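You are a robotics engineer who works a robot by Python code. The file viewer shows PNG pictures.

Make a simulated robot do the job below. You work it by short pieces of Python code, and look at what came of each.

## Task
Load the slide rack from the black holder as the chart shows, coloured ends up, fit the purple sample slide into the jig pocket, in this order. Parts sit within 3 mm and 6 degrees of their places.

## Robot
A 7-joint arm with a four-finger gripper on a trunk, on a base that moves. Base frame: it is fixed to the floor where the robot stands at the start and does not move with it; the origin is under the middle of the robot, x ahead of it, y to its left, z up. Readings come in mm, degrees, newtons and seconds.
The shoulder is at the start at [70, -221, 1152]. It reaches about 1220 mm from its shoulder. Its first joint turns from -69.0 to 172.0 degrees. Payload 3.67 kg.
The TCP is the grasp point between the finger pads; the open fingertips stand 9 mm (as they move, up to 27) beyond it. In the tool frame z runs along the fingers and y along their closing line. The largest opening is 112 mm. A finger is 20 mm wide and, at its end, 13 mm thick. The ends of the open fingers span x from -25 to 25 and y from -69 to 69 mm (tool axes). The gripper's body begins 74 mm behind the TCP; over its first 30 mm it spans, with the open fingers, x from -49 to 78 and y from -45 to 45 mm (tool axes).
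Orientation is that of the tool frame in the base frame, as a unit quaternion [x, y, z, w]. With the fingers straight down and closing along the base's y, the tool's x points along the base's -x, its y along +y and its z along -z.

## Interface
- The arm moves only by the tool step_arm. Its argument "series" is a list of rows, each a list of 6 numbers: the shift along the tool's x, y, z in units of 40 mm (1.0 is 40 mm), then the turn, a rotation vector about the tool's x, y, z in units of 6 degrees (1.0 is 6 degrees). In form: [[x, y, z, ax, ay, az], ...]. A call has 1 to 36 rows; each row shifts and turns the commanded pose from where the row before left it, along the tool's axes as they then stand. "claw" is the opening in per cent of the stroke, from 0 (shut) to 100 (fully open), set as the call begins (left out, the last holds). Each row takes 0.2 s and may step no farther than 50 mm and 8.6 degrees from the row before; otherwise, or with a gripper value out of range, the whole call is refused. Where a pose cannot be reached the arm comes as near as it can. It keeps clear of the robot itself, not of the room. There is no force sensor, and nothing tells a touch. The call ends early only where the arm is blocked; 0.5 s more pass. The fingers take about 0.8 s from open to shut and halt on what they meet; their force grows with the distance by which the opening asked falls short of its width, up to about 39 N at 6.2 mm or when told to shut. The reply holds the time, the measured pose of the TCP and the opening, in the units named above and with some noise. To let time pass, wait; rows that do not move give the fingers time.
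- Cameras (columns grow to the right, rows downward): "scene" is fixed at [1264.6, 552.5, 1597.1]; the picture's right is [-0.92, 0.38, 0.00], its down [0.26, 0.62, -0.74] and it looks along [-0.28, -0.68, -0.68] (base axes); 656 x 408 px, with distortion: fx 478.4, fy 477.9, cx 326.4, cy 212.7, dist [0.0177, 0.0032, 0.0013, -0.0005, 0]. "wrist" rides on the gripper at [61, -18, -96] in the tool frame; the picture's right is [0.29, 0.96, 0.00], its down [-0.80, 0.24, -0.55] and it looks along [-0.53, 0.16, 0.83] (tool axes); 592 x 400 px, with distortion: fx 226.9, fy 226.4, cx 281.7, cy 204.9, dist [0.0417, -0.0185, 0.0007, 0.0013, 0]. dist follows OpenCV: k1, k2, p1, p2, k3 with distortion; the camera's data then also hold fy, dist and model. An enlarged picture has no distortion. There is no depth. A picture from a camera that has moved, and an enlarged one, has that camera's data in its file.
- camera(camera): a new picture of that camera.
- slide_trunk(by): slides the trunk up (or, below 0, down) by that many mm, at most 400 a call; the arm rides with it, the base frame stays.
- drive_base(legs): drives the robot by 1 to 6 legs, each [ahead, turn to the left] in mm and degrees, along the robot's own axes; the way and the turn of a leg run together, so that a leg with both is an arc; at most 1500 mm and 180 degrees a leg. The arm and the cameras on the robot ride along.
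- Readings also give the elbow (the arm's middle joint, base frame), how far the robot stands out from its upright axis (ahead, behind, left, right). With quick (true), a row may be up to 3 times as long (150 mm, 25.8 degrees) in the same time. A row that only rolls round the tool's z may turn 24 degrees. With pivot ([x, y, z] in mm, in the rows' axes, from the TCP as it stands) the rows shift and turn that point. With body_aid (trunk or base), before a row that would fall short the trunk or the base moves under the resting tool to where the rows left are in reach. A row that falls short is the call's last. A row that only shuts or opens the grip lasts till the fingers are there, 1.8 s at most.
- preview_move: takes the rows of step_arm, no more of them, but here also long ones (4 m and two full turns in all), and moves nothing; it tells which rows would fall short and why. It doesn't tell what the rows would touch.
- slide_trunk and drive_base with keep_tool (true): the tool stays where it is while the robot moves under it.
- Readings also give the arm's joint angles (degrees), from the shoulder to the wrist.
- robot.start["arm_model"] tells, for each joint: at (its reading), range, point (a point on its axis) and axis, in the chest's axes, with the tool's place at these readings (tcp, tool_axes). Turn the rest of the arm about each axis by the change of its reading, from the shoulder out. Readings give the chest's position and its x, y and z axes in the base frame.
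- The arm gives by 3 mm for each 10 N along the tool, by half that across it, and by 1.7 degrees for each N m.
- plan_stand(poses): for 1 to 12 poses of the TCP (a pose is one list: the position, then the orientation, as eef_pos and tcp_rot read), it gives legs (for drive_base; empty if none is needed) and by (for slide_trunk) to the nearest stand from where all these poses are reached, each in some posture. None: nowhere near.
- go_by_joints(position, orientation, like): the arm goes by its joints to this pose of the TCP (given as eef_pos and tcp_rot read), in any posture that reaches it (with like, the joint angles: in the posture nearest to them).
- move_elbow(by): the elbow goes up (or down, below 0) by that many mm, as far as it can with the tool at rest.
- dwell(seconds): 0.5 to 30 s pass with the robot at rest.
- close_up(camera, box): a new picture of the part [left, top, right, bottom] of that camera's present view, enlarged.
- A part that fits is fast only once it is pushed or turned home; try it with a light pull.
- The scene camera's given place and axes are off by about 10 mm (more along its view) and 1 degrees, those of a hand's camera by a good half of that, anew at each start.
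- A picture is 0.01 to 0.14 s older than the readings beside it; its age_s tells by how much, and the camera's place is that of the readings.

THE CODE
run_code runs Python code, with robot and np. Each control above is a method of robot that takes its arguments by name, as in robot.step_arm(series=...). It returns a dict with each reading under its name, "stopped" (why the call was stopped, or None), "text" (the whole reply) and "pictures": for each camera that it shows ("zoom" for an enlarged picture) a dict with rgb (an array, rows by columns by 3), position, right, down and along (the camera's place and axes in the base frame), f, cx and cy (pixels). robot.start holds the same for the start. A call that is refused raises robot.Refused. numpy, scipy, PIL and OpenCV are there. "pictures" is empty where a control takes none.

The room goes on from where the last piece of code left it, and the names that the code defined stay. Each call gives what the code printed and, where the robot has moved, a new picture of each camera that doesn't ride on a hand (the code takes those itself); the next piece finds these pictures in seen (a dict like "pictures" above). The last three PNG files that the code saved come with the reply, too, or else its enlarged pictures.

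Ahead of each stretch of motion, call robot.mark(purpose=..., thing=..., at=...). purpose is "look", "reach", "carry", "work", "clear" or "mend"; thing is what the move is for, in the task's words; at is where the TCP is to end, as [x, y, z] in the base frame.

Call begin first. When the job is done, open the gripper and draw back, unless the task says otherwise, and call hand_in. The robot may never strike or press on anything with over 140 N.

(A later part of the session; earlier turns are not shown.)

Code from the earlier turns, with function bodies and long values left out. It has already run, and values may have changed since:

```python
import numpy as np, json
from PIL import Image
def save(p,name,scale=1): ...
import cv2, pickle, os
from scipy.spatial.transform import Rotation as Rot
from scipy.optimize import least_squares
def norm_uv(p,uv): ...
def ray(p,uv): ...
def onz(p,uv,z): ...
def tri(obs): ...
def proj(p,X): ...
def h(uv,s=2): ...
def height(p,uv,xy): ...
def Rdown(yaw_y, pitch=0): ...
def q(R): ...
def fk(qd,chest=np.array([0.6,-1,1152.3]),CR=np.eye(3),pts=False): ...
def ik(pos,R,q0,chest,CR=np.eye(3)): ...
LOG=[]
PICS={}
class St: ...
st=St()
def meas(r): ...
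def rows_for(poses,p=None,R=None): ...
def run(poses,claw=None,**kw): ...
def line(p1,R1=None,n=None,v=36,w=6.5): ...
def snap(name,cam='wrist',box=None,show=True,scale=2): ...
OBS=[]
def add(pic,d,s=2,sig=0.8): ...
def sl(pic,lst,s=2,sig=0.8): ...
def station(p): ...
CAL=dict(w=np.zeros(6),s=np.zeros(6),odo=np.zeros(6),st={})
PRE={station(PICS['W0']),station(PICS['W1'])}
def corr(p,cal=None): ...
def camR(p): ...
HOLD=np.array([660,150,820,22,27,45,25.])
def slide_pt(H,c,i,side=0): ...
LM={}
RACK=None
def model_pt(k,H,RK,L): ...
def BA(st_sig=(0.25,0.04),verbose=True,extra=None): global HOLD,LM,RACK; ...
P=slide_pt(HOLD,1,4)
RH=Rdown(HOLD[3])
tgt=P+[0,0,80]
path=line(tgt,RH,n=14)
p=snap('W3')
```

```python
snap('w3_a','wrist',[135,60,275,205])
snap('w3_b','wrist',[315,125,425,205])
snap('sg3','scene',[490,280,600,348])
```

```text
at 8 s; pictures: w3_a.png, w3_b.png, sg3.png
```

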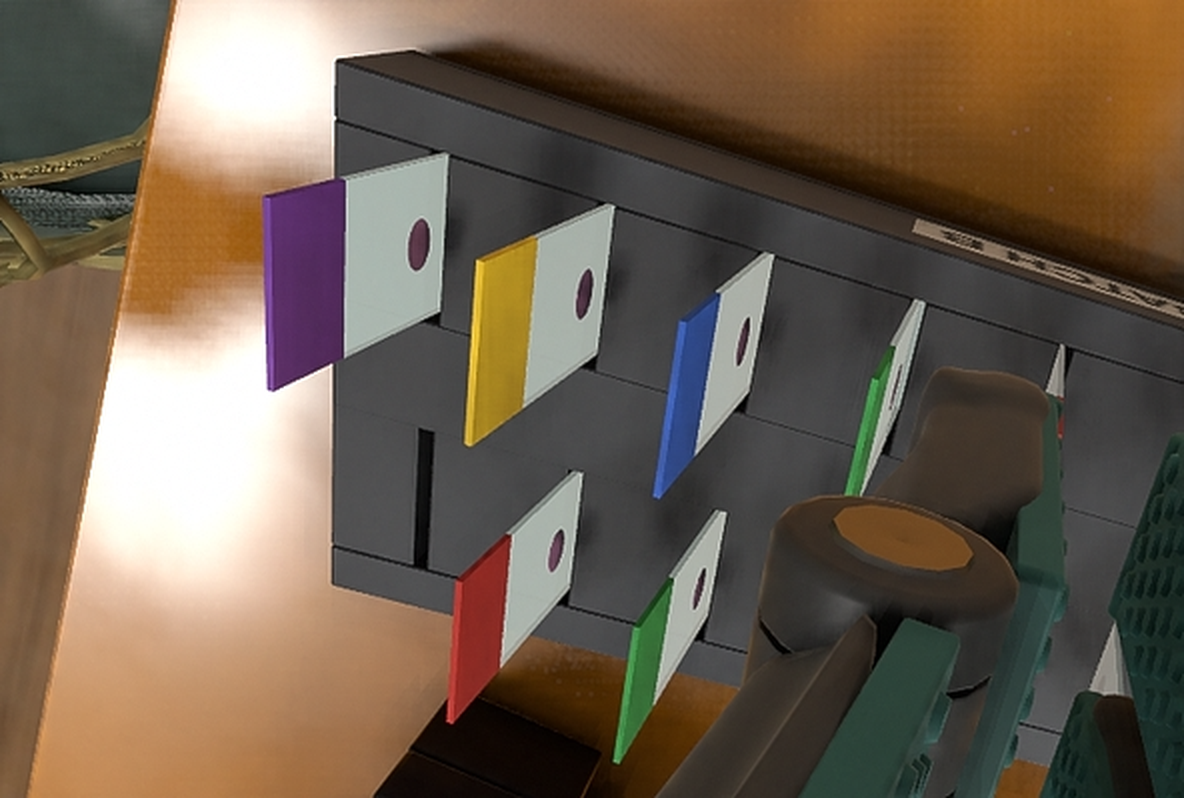

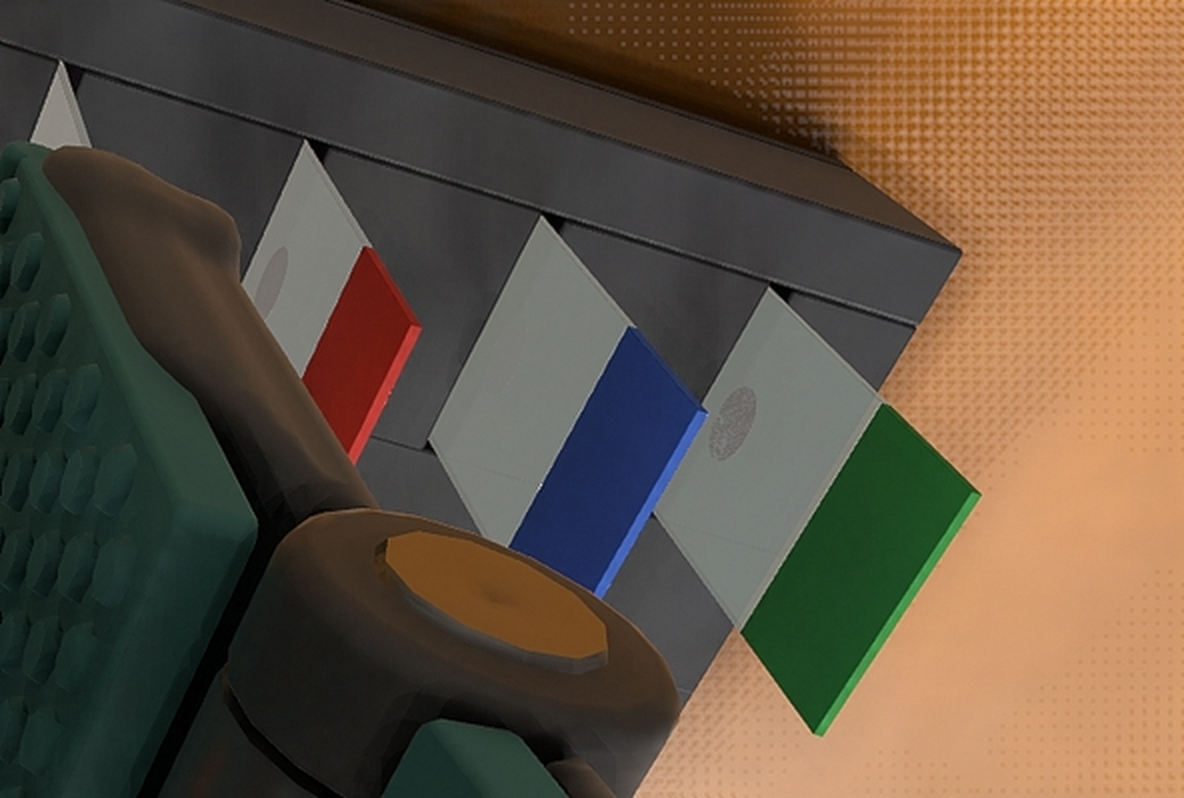

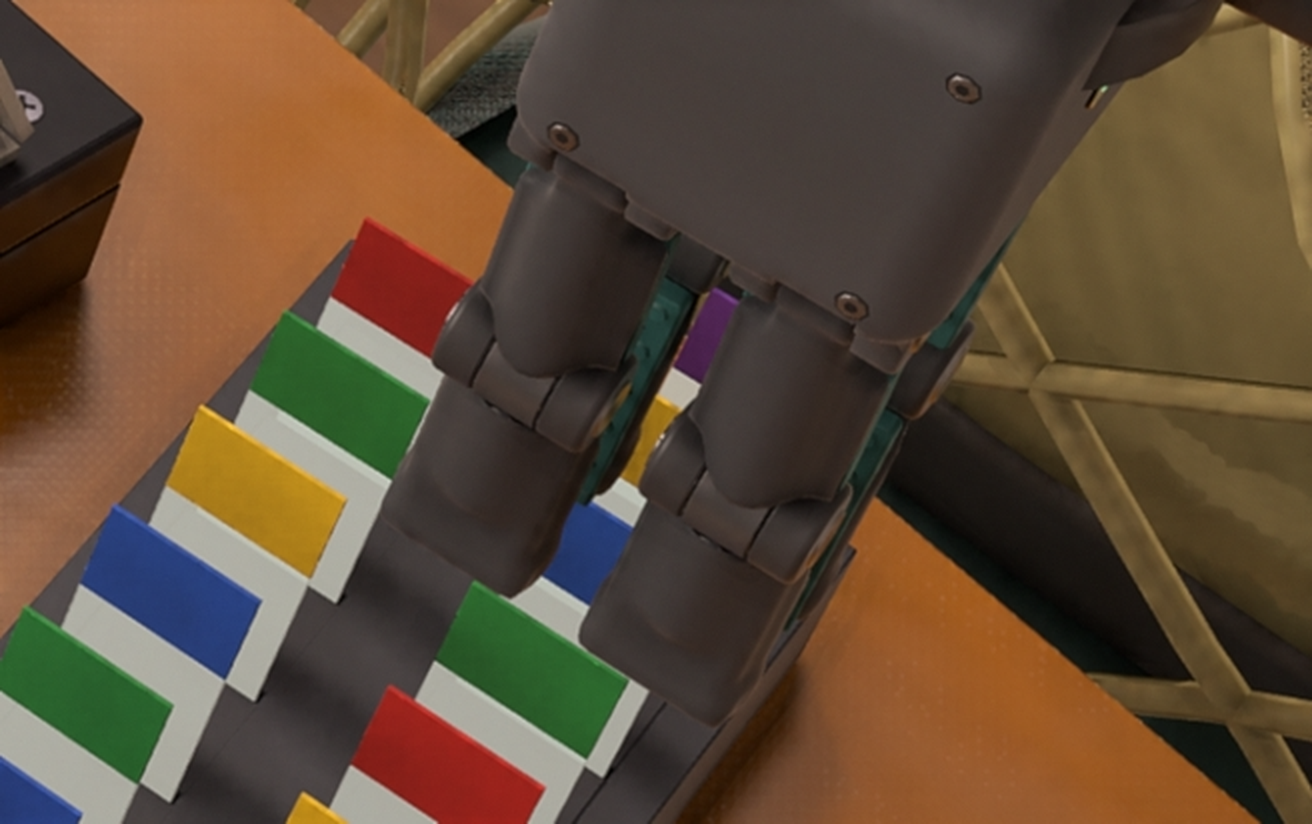

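```python
sl('w3_a',[(1,0,(272,390),(267,196)),(1,1,(469,445),(479,260)),(1,2,(657,497),(682,321)),(1,3,None,(875,377)),(0,1,(451,722),(459,579)),(0,2,(617,762),(638,626))])
add('w3_a',{'hNL':(336,60),'hNR':(333,583)})
sl('w3_b',[(1,6,None,(417,325)),(1,7,None,(703,411)),(1,8,(818,735),(977,492))])
add('sg3',{'sc1':(28,106)},2,1.2)
for k in ('W3','w3_a','w3_b','w3_f'): print(k,PICS[k]['position'],PICS[k]['along'])
D=BA()
# nominal mount from data
Rm=np.array([[0.29,0.96,0.00],[-0.80,0.24,-0.55],[-0.53,0.16,0.83]]).T
for k in ('W0','W1','W2','W3'):
    p=PICS[k];print(k,p['tcp'][1].T@(p['position']-p['tcp'][0]),np.degrees(Rot.from_matrix(p['tcp'][1].T@camR(p)).as_rotvec()), '| cmd',p['cmd'][1].T@(p['position']-p['cmd'][0]),np.degrees(Rot.from_matrix(p['cmd'][1].T@camR(p)).as_rotvec()))
print(st.r['text'])
for L in LOG:
    r=L['r'];print(fk(r['joint angles'],np.array(r['chest position']),np.array(r['chest axes']).T)[0],r['eef_pos'])
```

```text
W3 [694.3 269.6 999.5] [ 0.35 -0.43 -0.83]
w3_a [694.3 269.6 999.5] [ 0.35 -0.43 -0.83]
w3_b [694.3 269.6 999.5] [ 0.35 -0.43 -0.83]
w3_f [694.3 269.6 999.5] [ 0.35 -0.43 -0.83]
cost 45.21275748409198 n 306
w [-4.34  2.23  0.57  0.27  0.27  0.39] [0.66 2.2  3.2  0.1  0.13 0.18]
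s [ 1.54 -3.86 33.51  0.49 -0.33  0.3 ] [2.16 3.39 3.21 0.11 0.17 0.16]
odo [ 0.72 -0.38  0.46  0.   -0.05 -0.07]
H [657.3  134.52 826.07  22.28  26.08  46.17  24.87] [0.59 0.67 3.88 0.21 0.06 0.11 0.07]
st (np.float64(540.4), np.float64(-72.7), np.float64(1166.2)) [ 0.03 -0.07 -0.07 -0.01  0.01 -0.01]
st (np.float64(548.8), np.float64(-203.3), np.float64(1166.2)) [-0.01  0.07  0.19  0.03 -0.01  0.01]
st (np.float64(694.3), np.float64(269.6), np.float64(999.5)) [-0.02  0.   -0.09  0.01  0.   -0.02]
st (np.float64(732.2), np.float64(100.4), np.float64(1166.4)) [ 0.01  0.01 -0.01 -0.01 -0.01  0.02]
{'w2_a': 0.51, 'w2_b': 0.49, 'w2_c': 0.51, 's_h1': 0.47, 's_h2': 0.35, 'h1': 0.23, 'w1_h': 0.67, 'w1_c': 0.27, 'w2_d': 0.24, 'w0_2': 0.23, 'stand': 0.32, 'rack': 0.38, 'w1_r': 0.31, 'jig': 0.12, 'w3_a': 0.48, 'w3_b': 0.34, 'sg3': 0.89}
{'hFR': [876.3, 200.8, 776.8], 'hNL': [619.9, 192.6, 776.5], 'hNR': [654.0, 109.6, 776.5], 'js1': [1106.6, -537.2, 752.3], 'js2': [1216.3, -519.1, 752.9], 'ps1': [993.4, -368.9, 748.9], 'sc1': [699.0, 73.0, 792.6], 'sc2': [728.0, -113.1, 792.5], 'sc3': [757.9, -296.7, 790.6]}
W0 [ 59.21 -18.8  -93.12] [-28.82 -21.27  71.  ] | cmd [ 59.21 -18.8  -93.12] [-28.82 -21.27  71.  ]
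W1 [ 60.51 -18.49 -93.48] [-28.86 -21.31  71.07] | cmd [ 59.6 -17.7 -93.2] [-28.83 -21.48  71.02]
W2 [ 60.39 -18.5  -94.45] [-29.06 -21.27  71.09] | cmd [ 60.39 -18.5  -94.45] [-29.06 -21.27  71.09]
W3 [ 60.04 -15.8  -94.83] [-28.85 -21.6   70.96] | cmd [ 61.02 -19.3  -95.32] [-28.68 -21.37  70.87]
clock: 8.0
eef_pos: [731.6, 220.5, 904.4]
tcp_rot: [0.556, 0.831, 0.001, -0.002]
finger_gap: 10.9
joint angles: [142.9, -8.0, 27.8, 119.2, -23.9, -26.3, 131.9]
elbow: [618.4, 9.2, 1538.1]
joints allow a turn about the tool's z of: [40.0, -340.0]
trunk travel left (down, up): [-600.0, 240.0]
robot x, y, heading: [192.6, 24.9, 15.6]
stands out: [645.0, 280.0, 300.0, 300.0]
chest position: [191.8, 26.0, 1153.5]
chest axes: [[0.9633, 0.2685, -0.0005], [-0.2685, 0.9633, 0.0004], [0.0005, -0.0003, 1.0]]
[ 600.67  -54.92 1072.39] [601.1, -54.4, 1072.8]
[733.71 221.11 905.72] [731.6, 220.5, 904.4]
at 8 s; pictures: none, as the robot has not moved
```

```python
MR=Rot.from_rotvec(np.radians([-28.88,-21.36,71.03])).as_matrix();MT=np.array([61,-18,-96.])
def tool(p,c=True):
    # tool pose from the wrist camera's data
    R=camR(p);t=np.array(p['position'],float);k=station(p)
    if c and k in CAL['st']:
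        o=CAL['st'][k];t=t+o[:3];R=Rot.from_rotvec(np.radians(o[3:])).as_matrix()@R
    Rt=R@MR.T;return t-Rt@MT,Rt
def overlay(pn,segs=(),pts=(),name=None,scale=2,crop=None):
    p=corr(PICS[pn]);im=cv2.resize(np.ascontiguousarray(p['rgb']),None,fx=scale,fy=scale,interpolation=cv2.INTER_CUBIC)
    def px(X): return tuple(int(round(v*16)) for v in (proj(p,X)[0]+.5)*scale-.5)
    for s in segs: cv2.line(im,px(s[0]),px(s[1]),s[2] if len(s)>2 else (255,0,255),1,cv2.LINE_AA,4)
    for X in pts: cv2.circle(im,px(X),40,(0,255,255),1,cv2.LINE_AA,4)
    if crop: im=im[crop[1]:crop[3],crop[0]:crop[2]]
    Image.fromarray(im).save(name or pn+'_o.png')
def box_segs(T,lo_,hi_,col=(255,0,255)):
    t,R=T;import itertools
    C=[np.array(c) for c in itertools.product(*zip(lo_,hi_))];S=[]
    for i in range(8):
        for j in range(i+1,8):
            if bin(i^j).count('1')==1: S.append((t+R@C[i],t+R@C[j],col))
    return S
T3=tool(PICS['W3']);print(T3[0],np.degrees(Rot.from_matrix(T3[1]@RH.T).as_rotvec()),st.p)
def finger_segs(T,g,zt=27):
    S=[]
    for x in [(5,25),(-25,-5)]:
        for y in [(g/2,g/2+13),(-g/2-13,-g/2)]: S+=box_segs(T,(x[0],y[0],zt-12),(x[1],y[1],zt))
    return S
overlay('w3_f',finger_segs(T3,10.9));overlay('sg3',finger_segs(T3,10.9))
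pc=corr(PICS['w3_f'])
for uv in [(835,77),(742,335),(700,447),(626,655)]:
    o,d=ray(pc,h(uv));o=T3[1].T@(o-T3[0]);d=T3[1].T@d
    print(o,[ (o+d*(z-o[2])/d[2]).round(1).tolist() for z in (23,25,27)])
```

```text
[733.82 220.1  903.24] [0.02 0.22 0.12] [735.3  220.47 904.18]
[ 57.67 -21.53 -96.75] [[26.6, 4.8, 23.0], [26.1, 5.2, 25.0], [25.6, 5.7, 27.0]]
[ 57.67 -21.53 -96.75] [[7.1, 4.9, 23.0], [6.2, 5.4, 25.0], [5.4, 5.8, 27.0]]
[ 57.67 -21.53 -96.75] [[-2.5, 4.9, 23.0], [-3.5, 5.3, 25.0], [-4.5, 5.8, 27.0]]
[ 57.67 -21.53 -96.75] [[-22.3, 5.1, 23.0], [-23.6, 5.6, 25.0], [-24.9, 6.0, 27.0]]
at 8 s; pictures: w3_f_o.png, sg3_o.png
```

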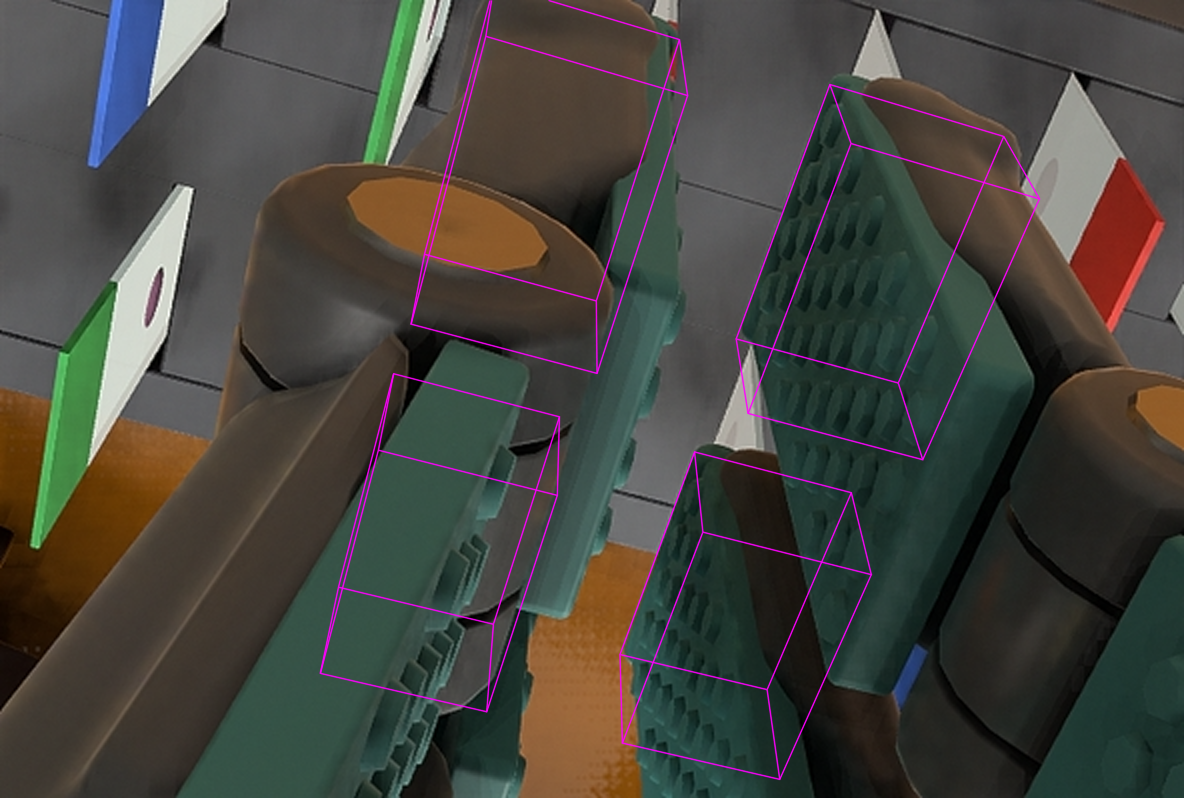

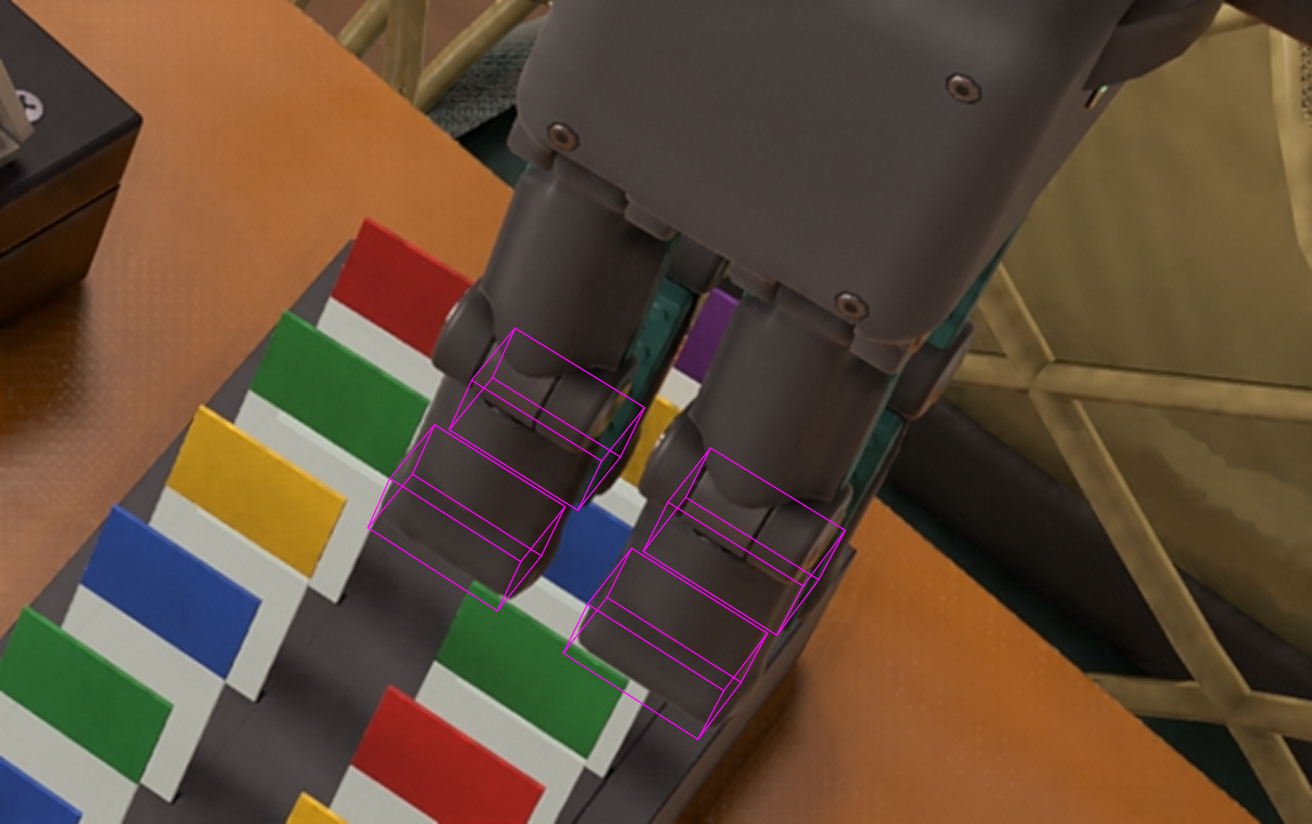

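```python
def offset(p):
    t,R=tool(p);return t-p['cmd'][0],R@p['cmd'][1].T
def cmd_for(t,R,off): return np.array(t,float)-off[0],off[1].T@R
def rv(R): return np.degrees(Rot.from_matrix(R).as_rotvec())
offH=offset(PICS['W3'])
P=slide_pt(HOLD,1,4);RH=Rdown(HOLD[3])
t,R=cmd_for(P+[0,0,17],RH,offH)
robot.mark(purpose='reach',thing='red slide in the black holder',at=(P+[0,0,17]).tolist())
r=run(line(t,R,n=5))
p=snap('W4');T=tool(p);print('tool',T[0],'want',P+[0,0,17],'err tool',RH.T@(T[0]-P-[0,0,17]),rv(T[1]@RH.T),'off',offset(p)[0],offH[0])
snap('w4_a','wrist',[215,110,345,240],show=False)
def holder_segs():
    return [(slide_pt(HOLD,c,i,-1),slide_pt(HOLD,c,i,1)) for c in (0,1) for i in range(9)]
overlay('w4_a',holder_segs());overlay('W4',holder_segs())
snap('sg4','scene',[470,315,580,383],show=False);overlay('sg4',holder_segs()+finger_segs(T,10.9))
```

```text
t 9.9 n 5 pos [736.1 218.  843.9] err [-1.71  0.85 -0.11] rot err [-0.11  0.03 -0.15] gap 10.9 stopped None q [137.5, -11.3, 24.9, 118.4, -26.3, -20.5, 134.3]
tool [736.45 217.42 843.8 ] want [736.32 216.79 843.07] err tool [ 0.54  0.36 -0.74] [-0.06 -0.22 -0.22] off [-1.36  0.27 -0.2 ] [-1.49 -0.37 -0.94]
at 10 s; pictures: scene, w4_a_o.png, W4_o.png, sg4_o.png
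```

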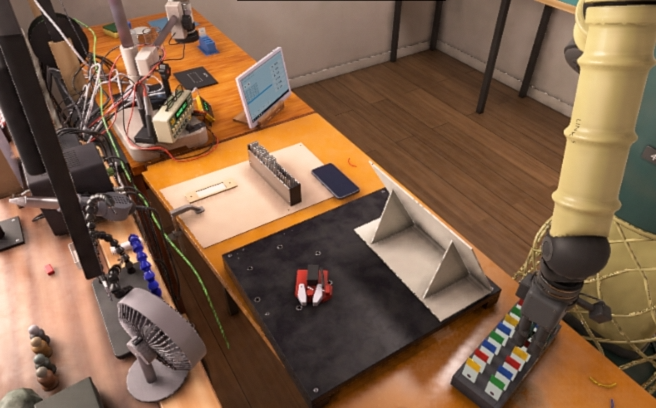

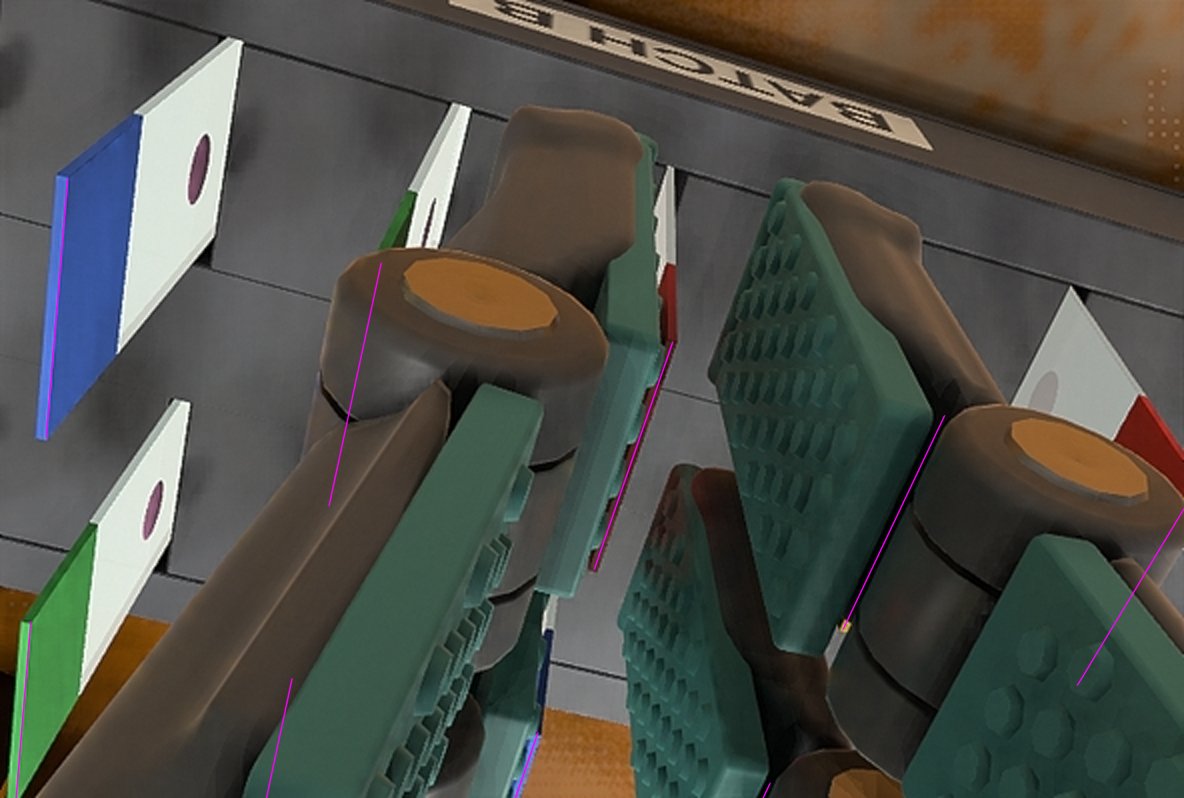

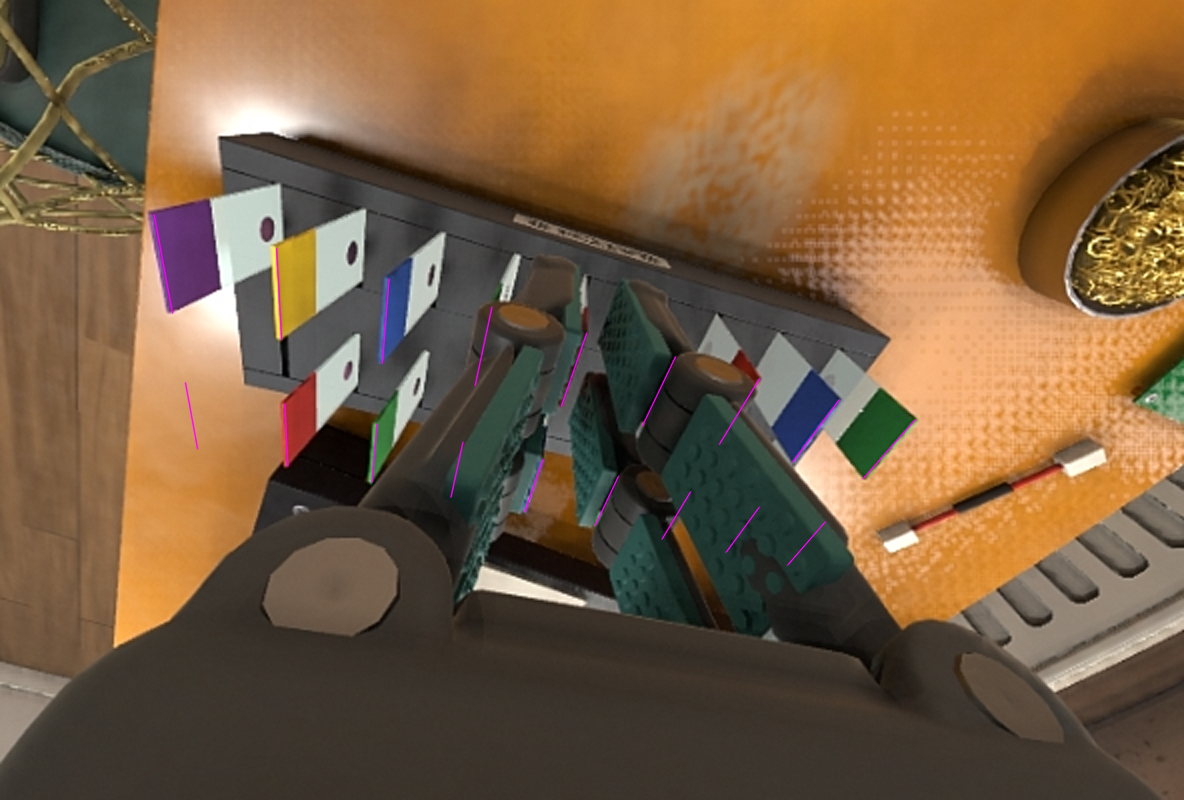

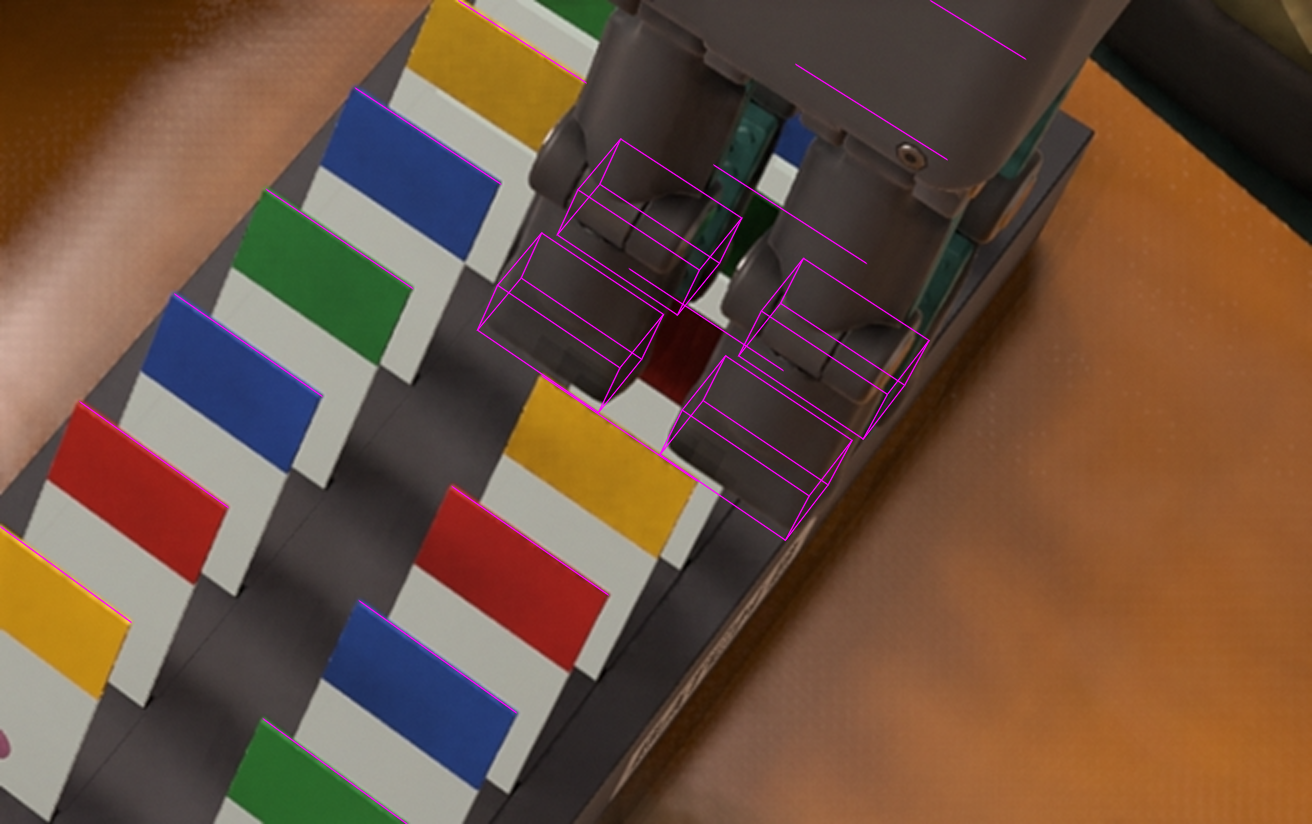

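```python
snap('w4_b','wrist',[65,60,235,250],show=False)
snap('w4_c','wrist',[345,140,475,245],show=False)
snap('s_r1','scene',[225,135,334,203],show=False)
im=Image.fromarray(PICS['s_r1']['rgb']);print(im.size,PICS['s_r1']['f'])
im.crop((260,150,490,412)).resize((230*4,262*4),Image.LANCZOS).save('a.png')
im.crop((120,30,370,260)).resize((250*4,230*4),Image.LANCZOS).save('b.png')
print('chart TL',tri([(corr(PICS['W2']),h((467,287))),(corr(PICS['W1']),h((692,622))),(corr(PICS['stand']),(431,226))]))
X=tri([(corr(PICS['W2']),h((467,287))),(corr(PICS['stand']),(431,226))])[0]
print('chart TR',onz(corr(PICS['stand']),(197,27),X[2]))
save(PICS['w4_b'],'c.png',2)
```

```text
(656, 412) 2881.4
chart TL (array([808.62,  97.71, 979.71]), [0.3410925730875161, 0.8301260164164576, 0.6906245577700015])
chart TR [ 856.94 -196.77  980.2 ]
at 10 s; pictures: a.png, b.png, c.png
```

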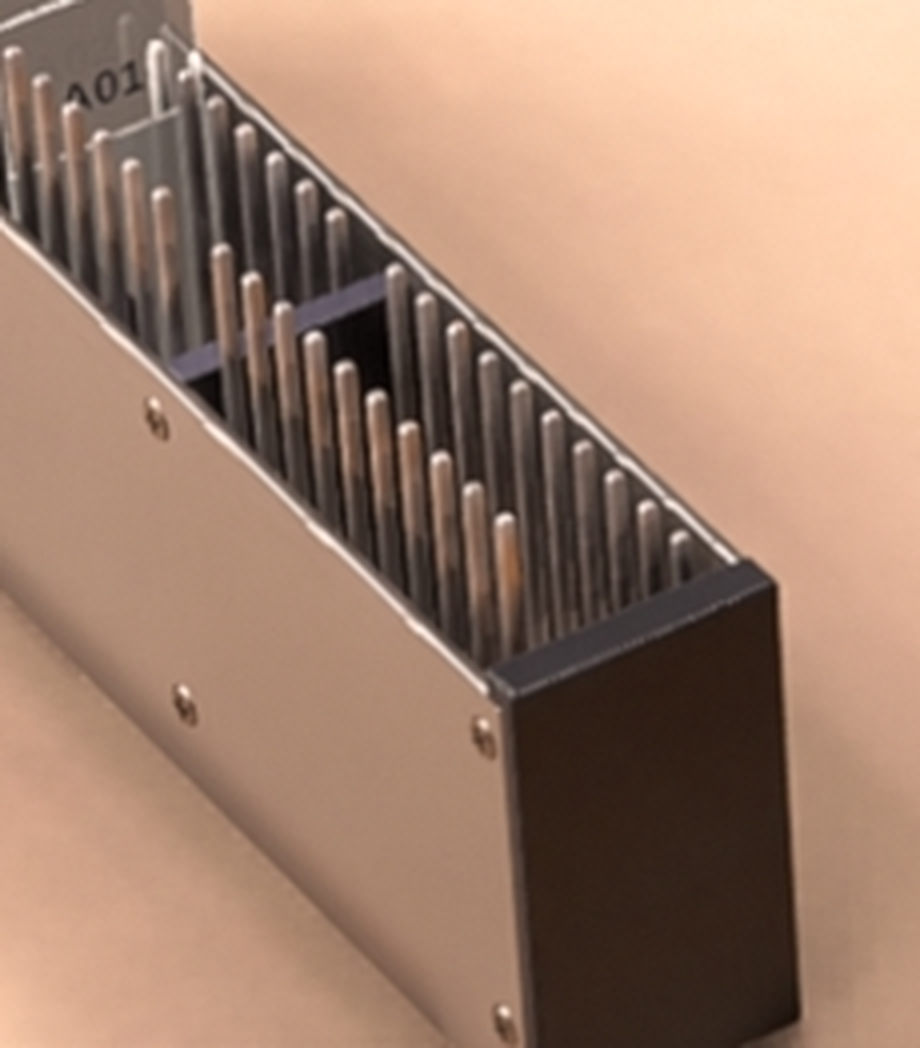

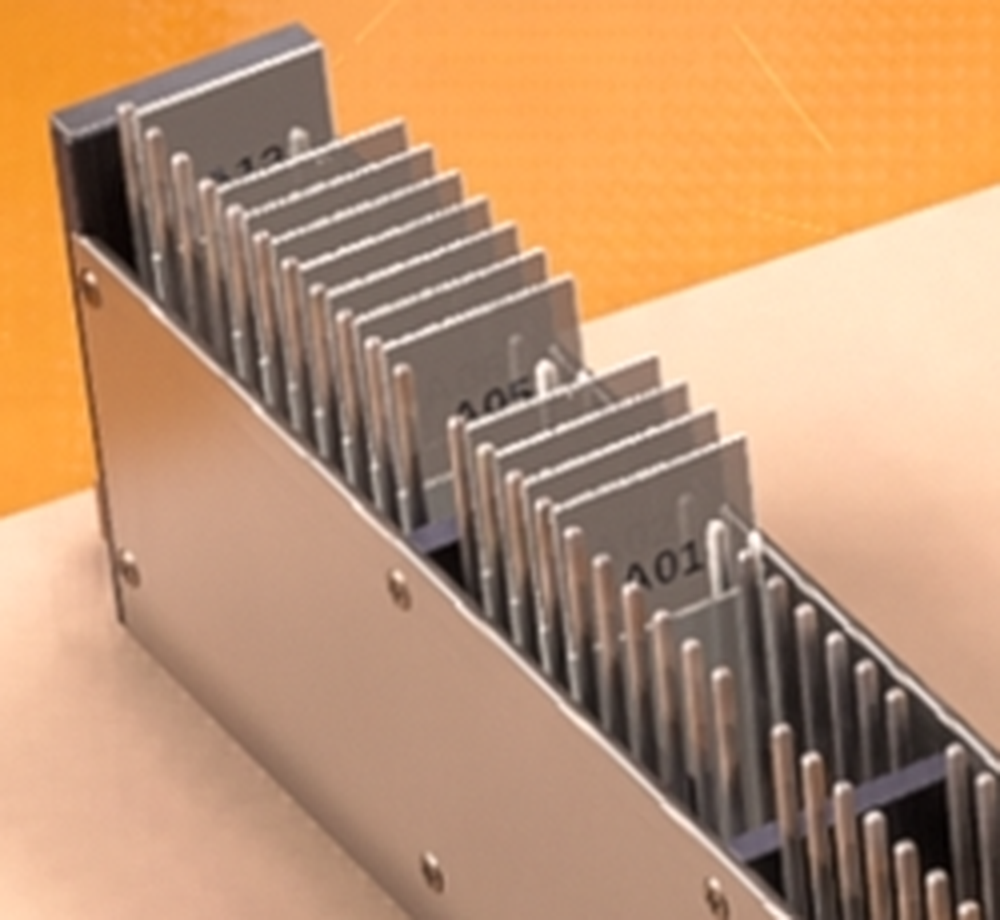

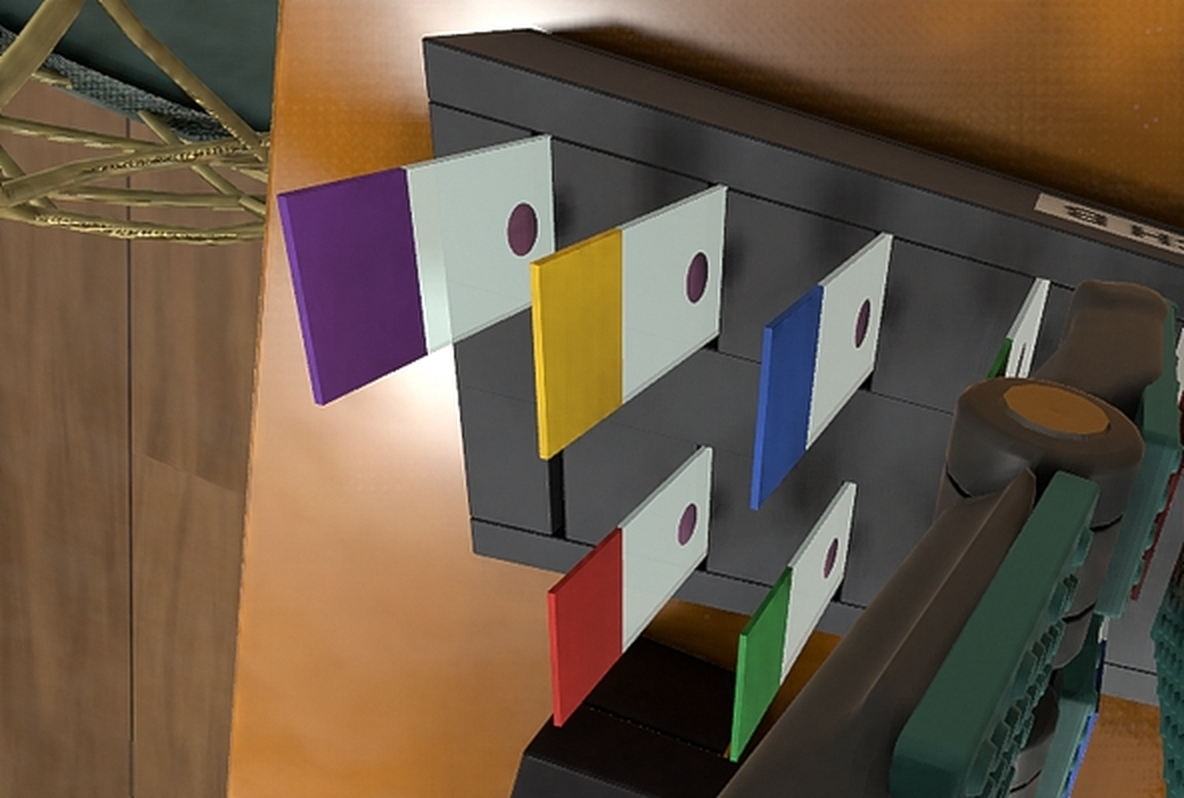

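```python
sl('w4_b',[(1,0,(319,404),(282,195)),(1,1,(545,458),(535,264)),(1,2,(756,508),(769,326)),(0,1,(558,725),(552,592)),(0,2,(734,759),(743,634))])
add('w4_b',{'hNL':(423,39),'hNR':(473,552)})
sl('w4_a',[(1,2,(42,438),(62,177)),(0,2,None,(26,621))])
def pin_pt(RK,row,j):
    a=np.radians(RK[3]);u=np.array([np.cos(a),np.sin(a),0]);f=np.array([np.sin(a),-np.cos(a),0]) # f: toward the robot
    s=j*RK[4]+(RK[7] if j>10 else 0)+(RK[8] if j>21 else 0)
    return RK[:3]+u*s+row*(f*RK[5]+np.array([0,0,RK[6]]))
def addp(pic,row,d,org=(0,0),s=4,sig=0.8):
    for j,uv in d.items(): OBS.append((pic,('p',row,j),h(uv,s)+org,sig))
addp('s_r1',0,{0:(505,522),1:(474,491),2:(441,460),3:(409,430),4:(377,399),5:(346,370),6:(315,340),7:(284,311),8:(253,281),9:(222,252),11:(162,195),12:(132,167),13:(101,139),14:(72,110),15:(42,82),16:(13,55)},(260,150))
addp('s_r1',1,{0:(680,540),1:(647,509),2:(615,479),3:(583,449),4:(552,419),5:(520,390),6:(489,360),7:(457,330),8:(426,301),9:(396,273),11:(337,217),12:(306,188),13:(276,160),14:(246,132),15:(217,105)},(260,150))
addp('s_r1',0,{17:(543,507),18:(514,479),19:(485,451),20:(456,423),22:(403,372),23:(373,345),24:(345,318),25:(317,291),26:(290,265),27:(262,239),28:(234,213),29:(207,187),30:(181,161),31:(154,135),32:(126,109)},(120,30))
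pr=corr(PICS['rack2'])
b0=onz(pr,h((831,786)),749);b1=onz(pr,h((946,735)),749);b2=onz(pr,h((383,336)),749);print(b0,b1,b2)
u=(b2-b0)/np.linalg.norm(b2-b0);fdir=np.array([u[1],-u[0],0]);print(np.degrees(np.arctan2(u[1],u[0])),np.linalg.norm(b2-b0),np.dot(b1-b0,fdir))
RACK=np.r_[b0+u*10+fdir*4+[0,0,78],-77,6.3,24,-13,0,0]
def ex(cal,H,RK,L): return np.r_[(np.dot(RK[:3]-b0,fdir)-4)/1.0,(RK[2]-827)/4]
D=BA(extra=ex)
```

```text
[ 982.95 -380.6   749.  ] [ 951.12 -387.34  749.  ] [1032.19 -597.83  749.  ]
-77.22868653380225 222.74626532201046 32.53178639448798
cost 51.42962972866943 n 436
w [-4.35  2.12  1.09  0.29  0.31  0.39] [0.57 1.89 2.65 0.08 0.11 0.15]
s [ 1.85 -3.24 34.76  0.49 -0.32  0.27] [1.97 2.95 2.99 0.11 0.15 0.14]
odo [ 0.88 -0.09  0.45 -0.   -0.05 -0.08]
H [657.37 134.64 825.96  22.29  26.05  46.11  24.86] [0.54 0.59 3.22 0.18 0.05 0.1  0.06]
RACK [ 980.12 -386.38  827.35  -77.26    6.41   21.04  -12.1    -0.39   -0.44] [1.03 3.69 3.27 0.2  0.04 0.17 0.19 0.31 0.38]
st (np.float64(540.4), np.float64(-72.7), np.float64(1166.2)) [ 0.02 -0.08 -0.07 -0.02  0.   -0.01]
st (np.float64(548.8), np.float64(-203.3), np.float64(1166.2)) [-0.01  0.08  0.18  0.03 -0.01  0.01]
st (np.float64(694.3), np.float64(269.6), np.float64(999.5)) [-0.14  0.04  0.08  0.01  0.01 -0.02]
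st (np.float64(696.5), np.float64(267.3), np.float64(939.6)) [ 0.12 -0.04 -0.15  0.01 -0.01  0.01]
st (np.float64(732.2), np.float64(100.4), np.float64(1166.4)) [ 0.01  0.   -0.04 -0.01 -0.01  0.02]
{'w2_a': 0.52, 'w2_b': 0.49, 'w2_c': 0.5, 's_h1': 0.5, 's_h2': 0.36, 'h1': 0.23, 'w1_h': 0.67, 'w1_c': 0.28, 'w2_d': 0.26, 'w0_2': 0.22, 'stand': 0.3, 'rack': 0.35, 'w1_r': 0.31, 'jig': 0.12, 'w3_a': 0.44, 'w3_b': 0.31, 'sg3': 0.94, 'w4_b': 0.41, 'w4_a': 0.34, 's_r1': 0.14}
{'hFR': [876.1, 200.9, 776.8], 'hNL': [620.0, 192.6, 776.5], 'hNR': [654.0, 109.7, 776.5], 'js1': [1106.1, -536.3, 752.0], 'js2': [1215.7, -518.2, 752.5], 'ps1': [993.1, -368.2, 748.6], 'sc1': [699.0, 73.2, 792.5], 'sc2': [728.1, -112.7, 792.1], 'sc3': [757.8, -296.1, 790.4]}
at 10 s; pictures: none, as the robot has not moved
```

```python
def smooth(pts,rad):
    pts=[np.array(p,float) for p in pts];out=[pts[0]]
    def seg(a,b):
        n=max(1,int(np.linalg.norm(b-a)));return [a+(b-a)*i/n for i in range(1,n+1)]
    for i in range(1,len(pts)-1):
        a,b,c=pts[i-1:i+2];r=rad[i-1];r1,r2=(r if isinstance(r,tuple) else (r,r))
        la,lc=np.linalg.norm(b-out[-1]),np.linalg.norm(c-b)
        r1=min(r1,la);r2=min(r2,lc*(0.5 if i<len(pts)-2 else 1))
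        A=b+(out[-1]-b)/max(la,1e-9)*r1;C=b+(c-b)/lc*r2
        out+=seg(out[-1],A);n=int(r1+r2)+2
        out+=[(1-u)**2*A+2*u*(1-u)*b+u*u*C for u in np.linspace(0,1,n)[1:]]
    out+=seg(out[-1],pts[-1]);out=np.array(out)
    keep=np.r_[True,np.linalg.norm(np.diff(out,axis=0),axis=1)>1e-6];return out[keep]
def path(pts,rad,R1=None,rot=(0.0,0.0),vmax=46,acc=14,slow0=(0,46),slow1=(0,46),wmax=8.0,p0=None,R0=None):
    # pts after the present pose; rot=(mm at start, mm at end) kept without turning
    p0=st.p if p0 is None else p0;R0=st.R if R0 is None else R0;R1=R0 if R1 is None else R1
    C=smooth([p0]+list(pts),rad);s=np.r_[0,np.cumsum(np.linalg.norm(np.diff(C,axis=0),axis=1))];L=s[-1]
    w=Rot.from_matrix(R0.T@R1).as_rotvec();u=np.clip((s-rot[0])/max(L-rot[0]-rot[1],1e-6),0,1);fr=0.4*u+0.6*(3*u*u-2*u**3)
    v=np.full(len(s),float(vmax));v[s<slow0[0]]=slow0[1];v[s>L-slow1[0]]=slow1[1]
    dth=np.gradient(fr,s)*np.degrees(np.linalg.norm(w));v=np.minimum(v,wmax/np.maximum(dth,1e-9))
    T=np.gradient(C,s,axis=0);k=np.linalg.norm(np.gradient(T,s,axis=0),axis=1);v=np.minimum(v,np.maximum(12,np.sqrt(1.6*acc/np.maximum(k,1e-9))))
    v[0]=v[-1]=2.5
    for i in range(1,len(s)): v[i]=min(v[i],np.sqrt(v[i-1]**2+2*acc*(s[i]-s[i-1])))
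    for i in range(len(s)-2,-1,-1): v[i]=min(v[i],np.sqrt(v[i+1]**2+2*acc*(s[i+1]-s[i])))
    t=np.r_[0,np.cumsum(np.diff(s)*2/(v[1:]+v[:-1]))];n=int(np.ceil(t[-1]));out=[]
    for i in range(1,n+1):
        si=np.interp(t[-1]*i/n,t,s)
        out.append((np.array([np.interp(si,s,C[:,k]) for k in range(3)]),R0@Rot.from_rotvec(w*np.interp(si,s,fr)).as_matrix()))
    return out
def slot_pt(k): 
    X=(pin_pt(RACK,0,k)+pin_pt(RACK,0,k+1)+pin_pt(RACK,1,k)+pin_pt(RACK,1,k+1))/4;X[2]=RACK[2];return X
CH0,CH1=np.array([808.6,97.7,980]),np.array([857,-197,980.])
def chart_clear(pa):
    d=[]
    for p,R in pa:
        u=np.clip(np.dot(p[:2]-CH0[:2],(CH1-CH0)[:2])/np.dot((CH1-CH0)[:2],(CH1-CH0)[:2]),0,1);d.append(np.linalg.norm(p[:2]-(CH0+u*(CH1-CH0))[:2]))
    return round(min(d),1)
offH=offset(PICS['W4'])
RR=Rdown(RACK[3]+180)
tg=slot_pt(0)+[0,0,93+40]
t,R=cmd_for(tg,RR,offH)
pa=path([st.p+[0,0,135],[935,215,978],[975,-150,985],t],[(45,60),130,120],R,rot=(100,20),slow0=(30,16))
print(len(pa),chart_clear(pa),np.array([p for p,_ in pa]).round(0).tolist())
print(robot.preview_move(series=rows_for(pa))['text'])
robot.mark(purpose='reach',thing='red slide in the black holder',at=tool(PICS['W4'])[0].tolist())
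r=run([(st.p,st.R)],claw=0)
p=snap('W5',show=False);print(tool(p)[0],tool(PICS['W4'])[0])
snap('w5_a','wrist',[215,110,345,240],show=False);overlay('w5_a',holder_segs())
```

```text
24 116.1 [[738.0, 217.0, 853.0], [738.0, 217.0, 869.0], [738.0, 217.0, 888.0], [738.0, 217.0, 921.0], [742.0, 217.0, 954.0], [763.0, 217.0, 973.0], [802.0, 216.0, 979.0], [847.0, 212.0, 979.0], [889.0, 196.0, 979.0], [922.0, 165.0, 979.0], [941.0, 125.0, 980.0], [950.0, 80.0, 981.0], [955.0, 35.0, 981.0], [960.0, -10.0, 982.0], [964.0, -54.0, 983.0], [968.0, -99.0, 983.0], [971.0, -144.0, 982.0], [973.0, -190.0, 979.0], [974.0, -235.0, 976.0], [973.0, -280.0, 972.0], [973.0, -324.0, 967.0], [972.0, -360.0, 964.0], [972.0, -383.0, 962.0], [972.0, -392.0, 961.0]]
every row is in reach
t 10.7 n 1 pos [735.9 217.6 845.5] err [-1.91  0.45  1.49] rot err [ 0.02 -0.2  -0.15] gap 1.4 stopped None q [137.6, -11.4, 24.9, 118.4, -26.3, -20.4, 134.3]
[737.08 217.18 843.63] [736.6  217.41 843.66]
at 11 s; pictures: scene, w5_a_o.png
```

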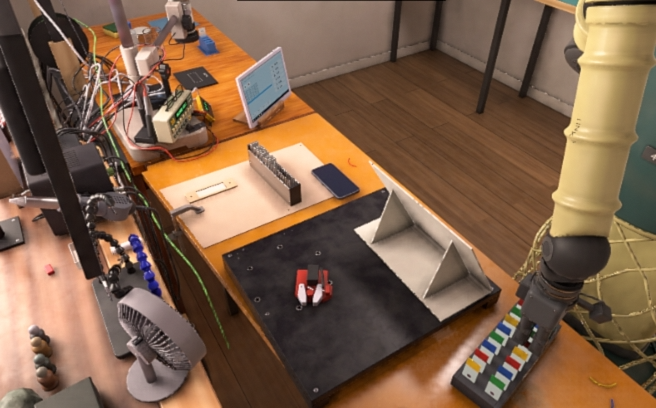

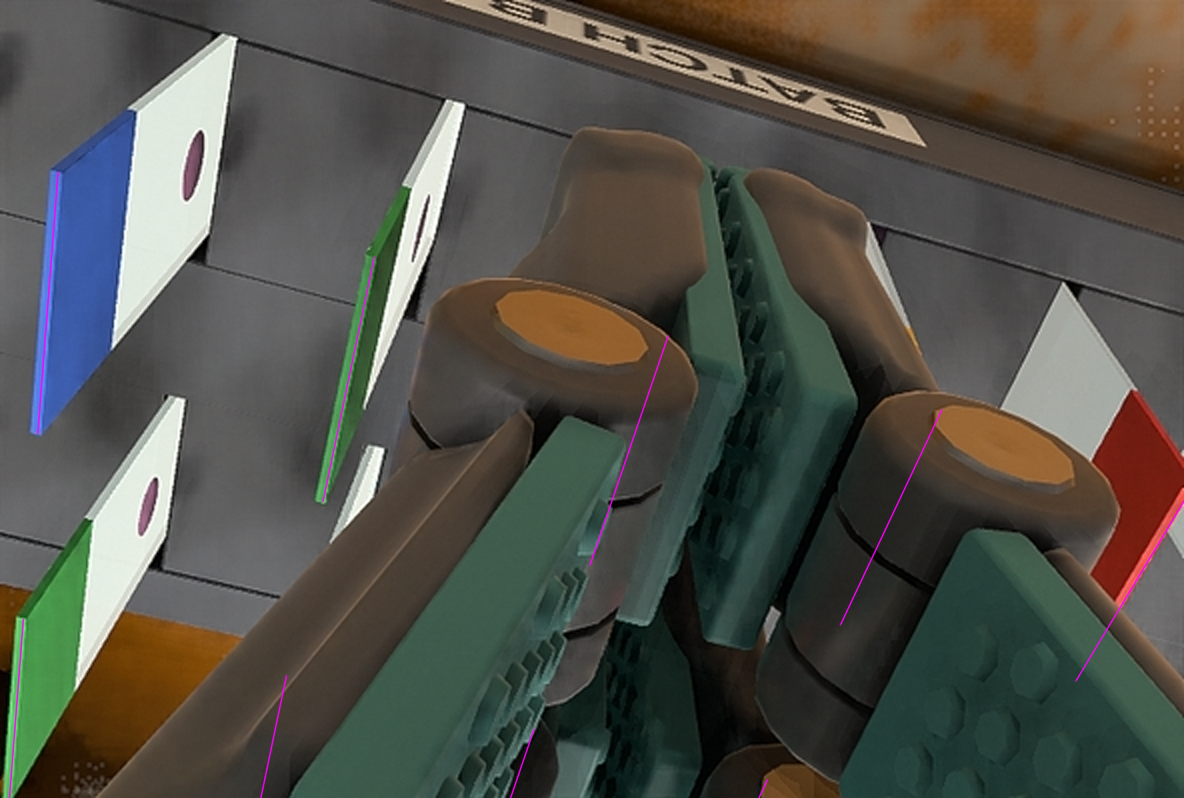

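```python
robot.mark(purpose='carry',thing='red slide to the slide rack, left bay slot 1',at=(slot_pt(0)+[0,0,30]).tolist())
r=run(pa)
p=snap('W6');T=tool(p);print('tool',T[0],'want',tg,'err tool',RR.T@(T[0]-tg),rv(T[1]@RR.T),'off',offset(p)[0])
snap('w6_a','wrist',[215,90,335,190])
snap('s6','scene',[240,75,350,190])
```

```text
t 16.2 n 24 pos [ 971.6 -393.   959.1] err [-0.17 -0.92 -1.59] rot err [ 0.19  0.01 -0.21] gap 1.4 stopped None q [157.3, 61.3, 3.1, 101.4, -65.9, -65.0, 15.5]
tool [ 972.49 -393.11  957.63] want [ 970.56 -391.83  960.35] err tool [-1.6  -1.68  2.72] [ 0.08  0.01 -0.15] off [ 0.72 -1.03 -3.06]
at 16 s; pictures: scene, W6.png, w6_a.png, s6.png
```

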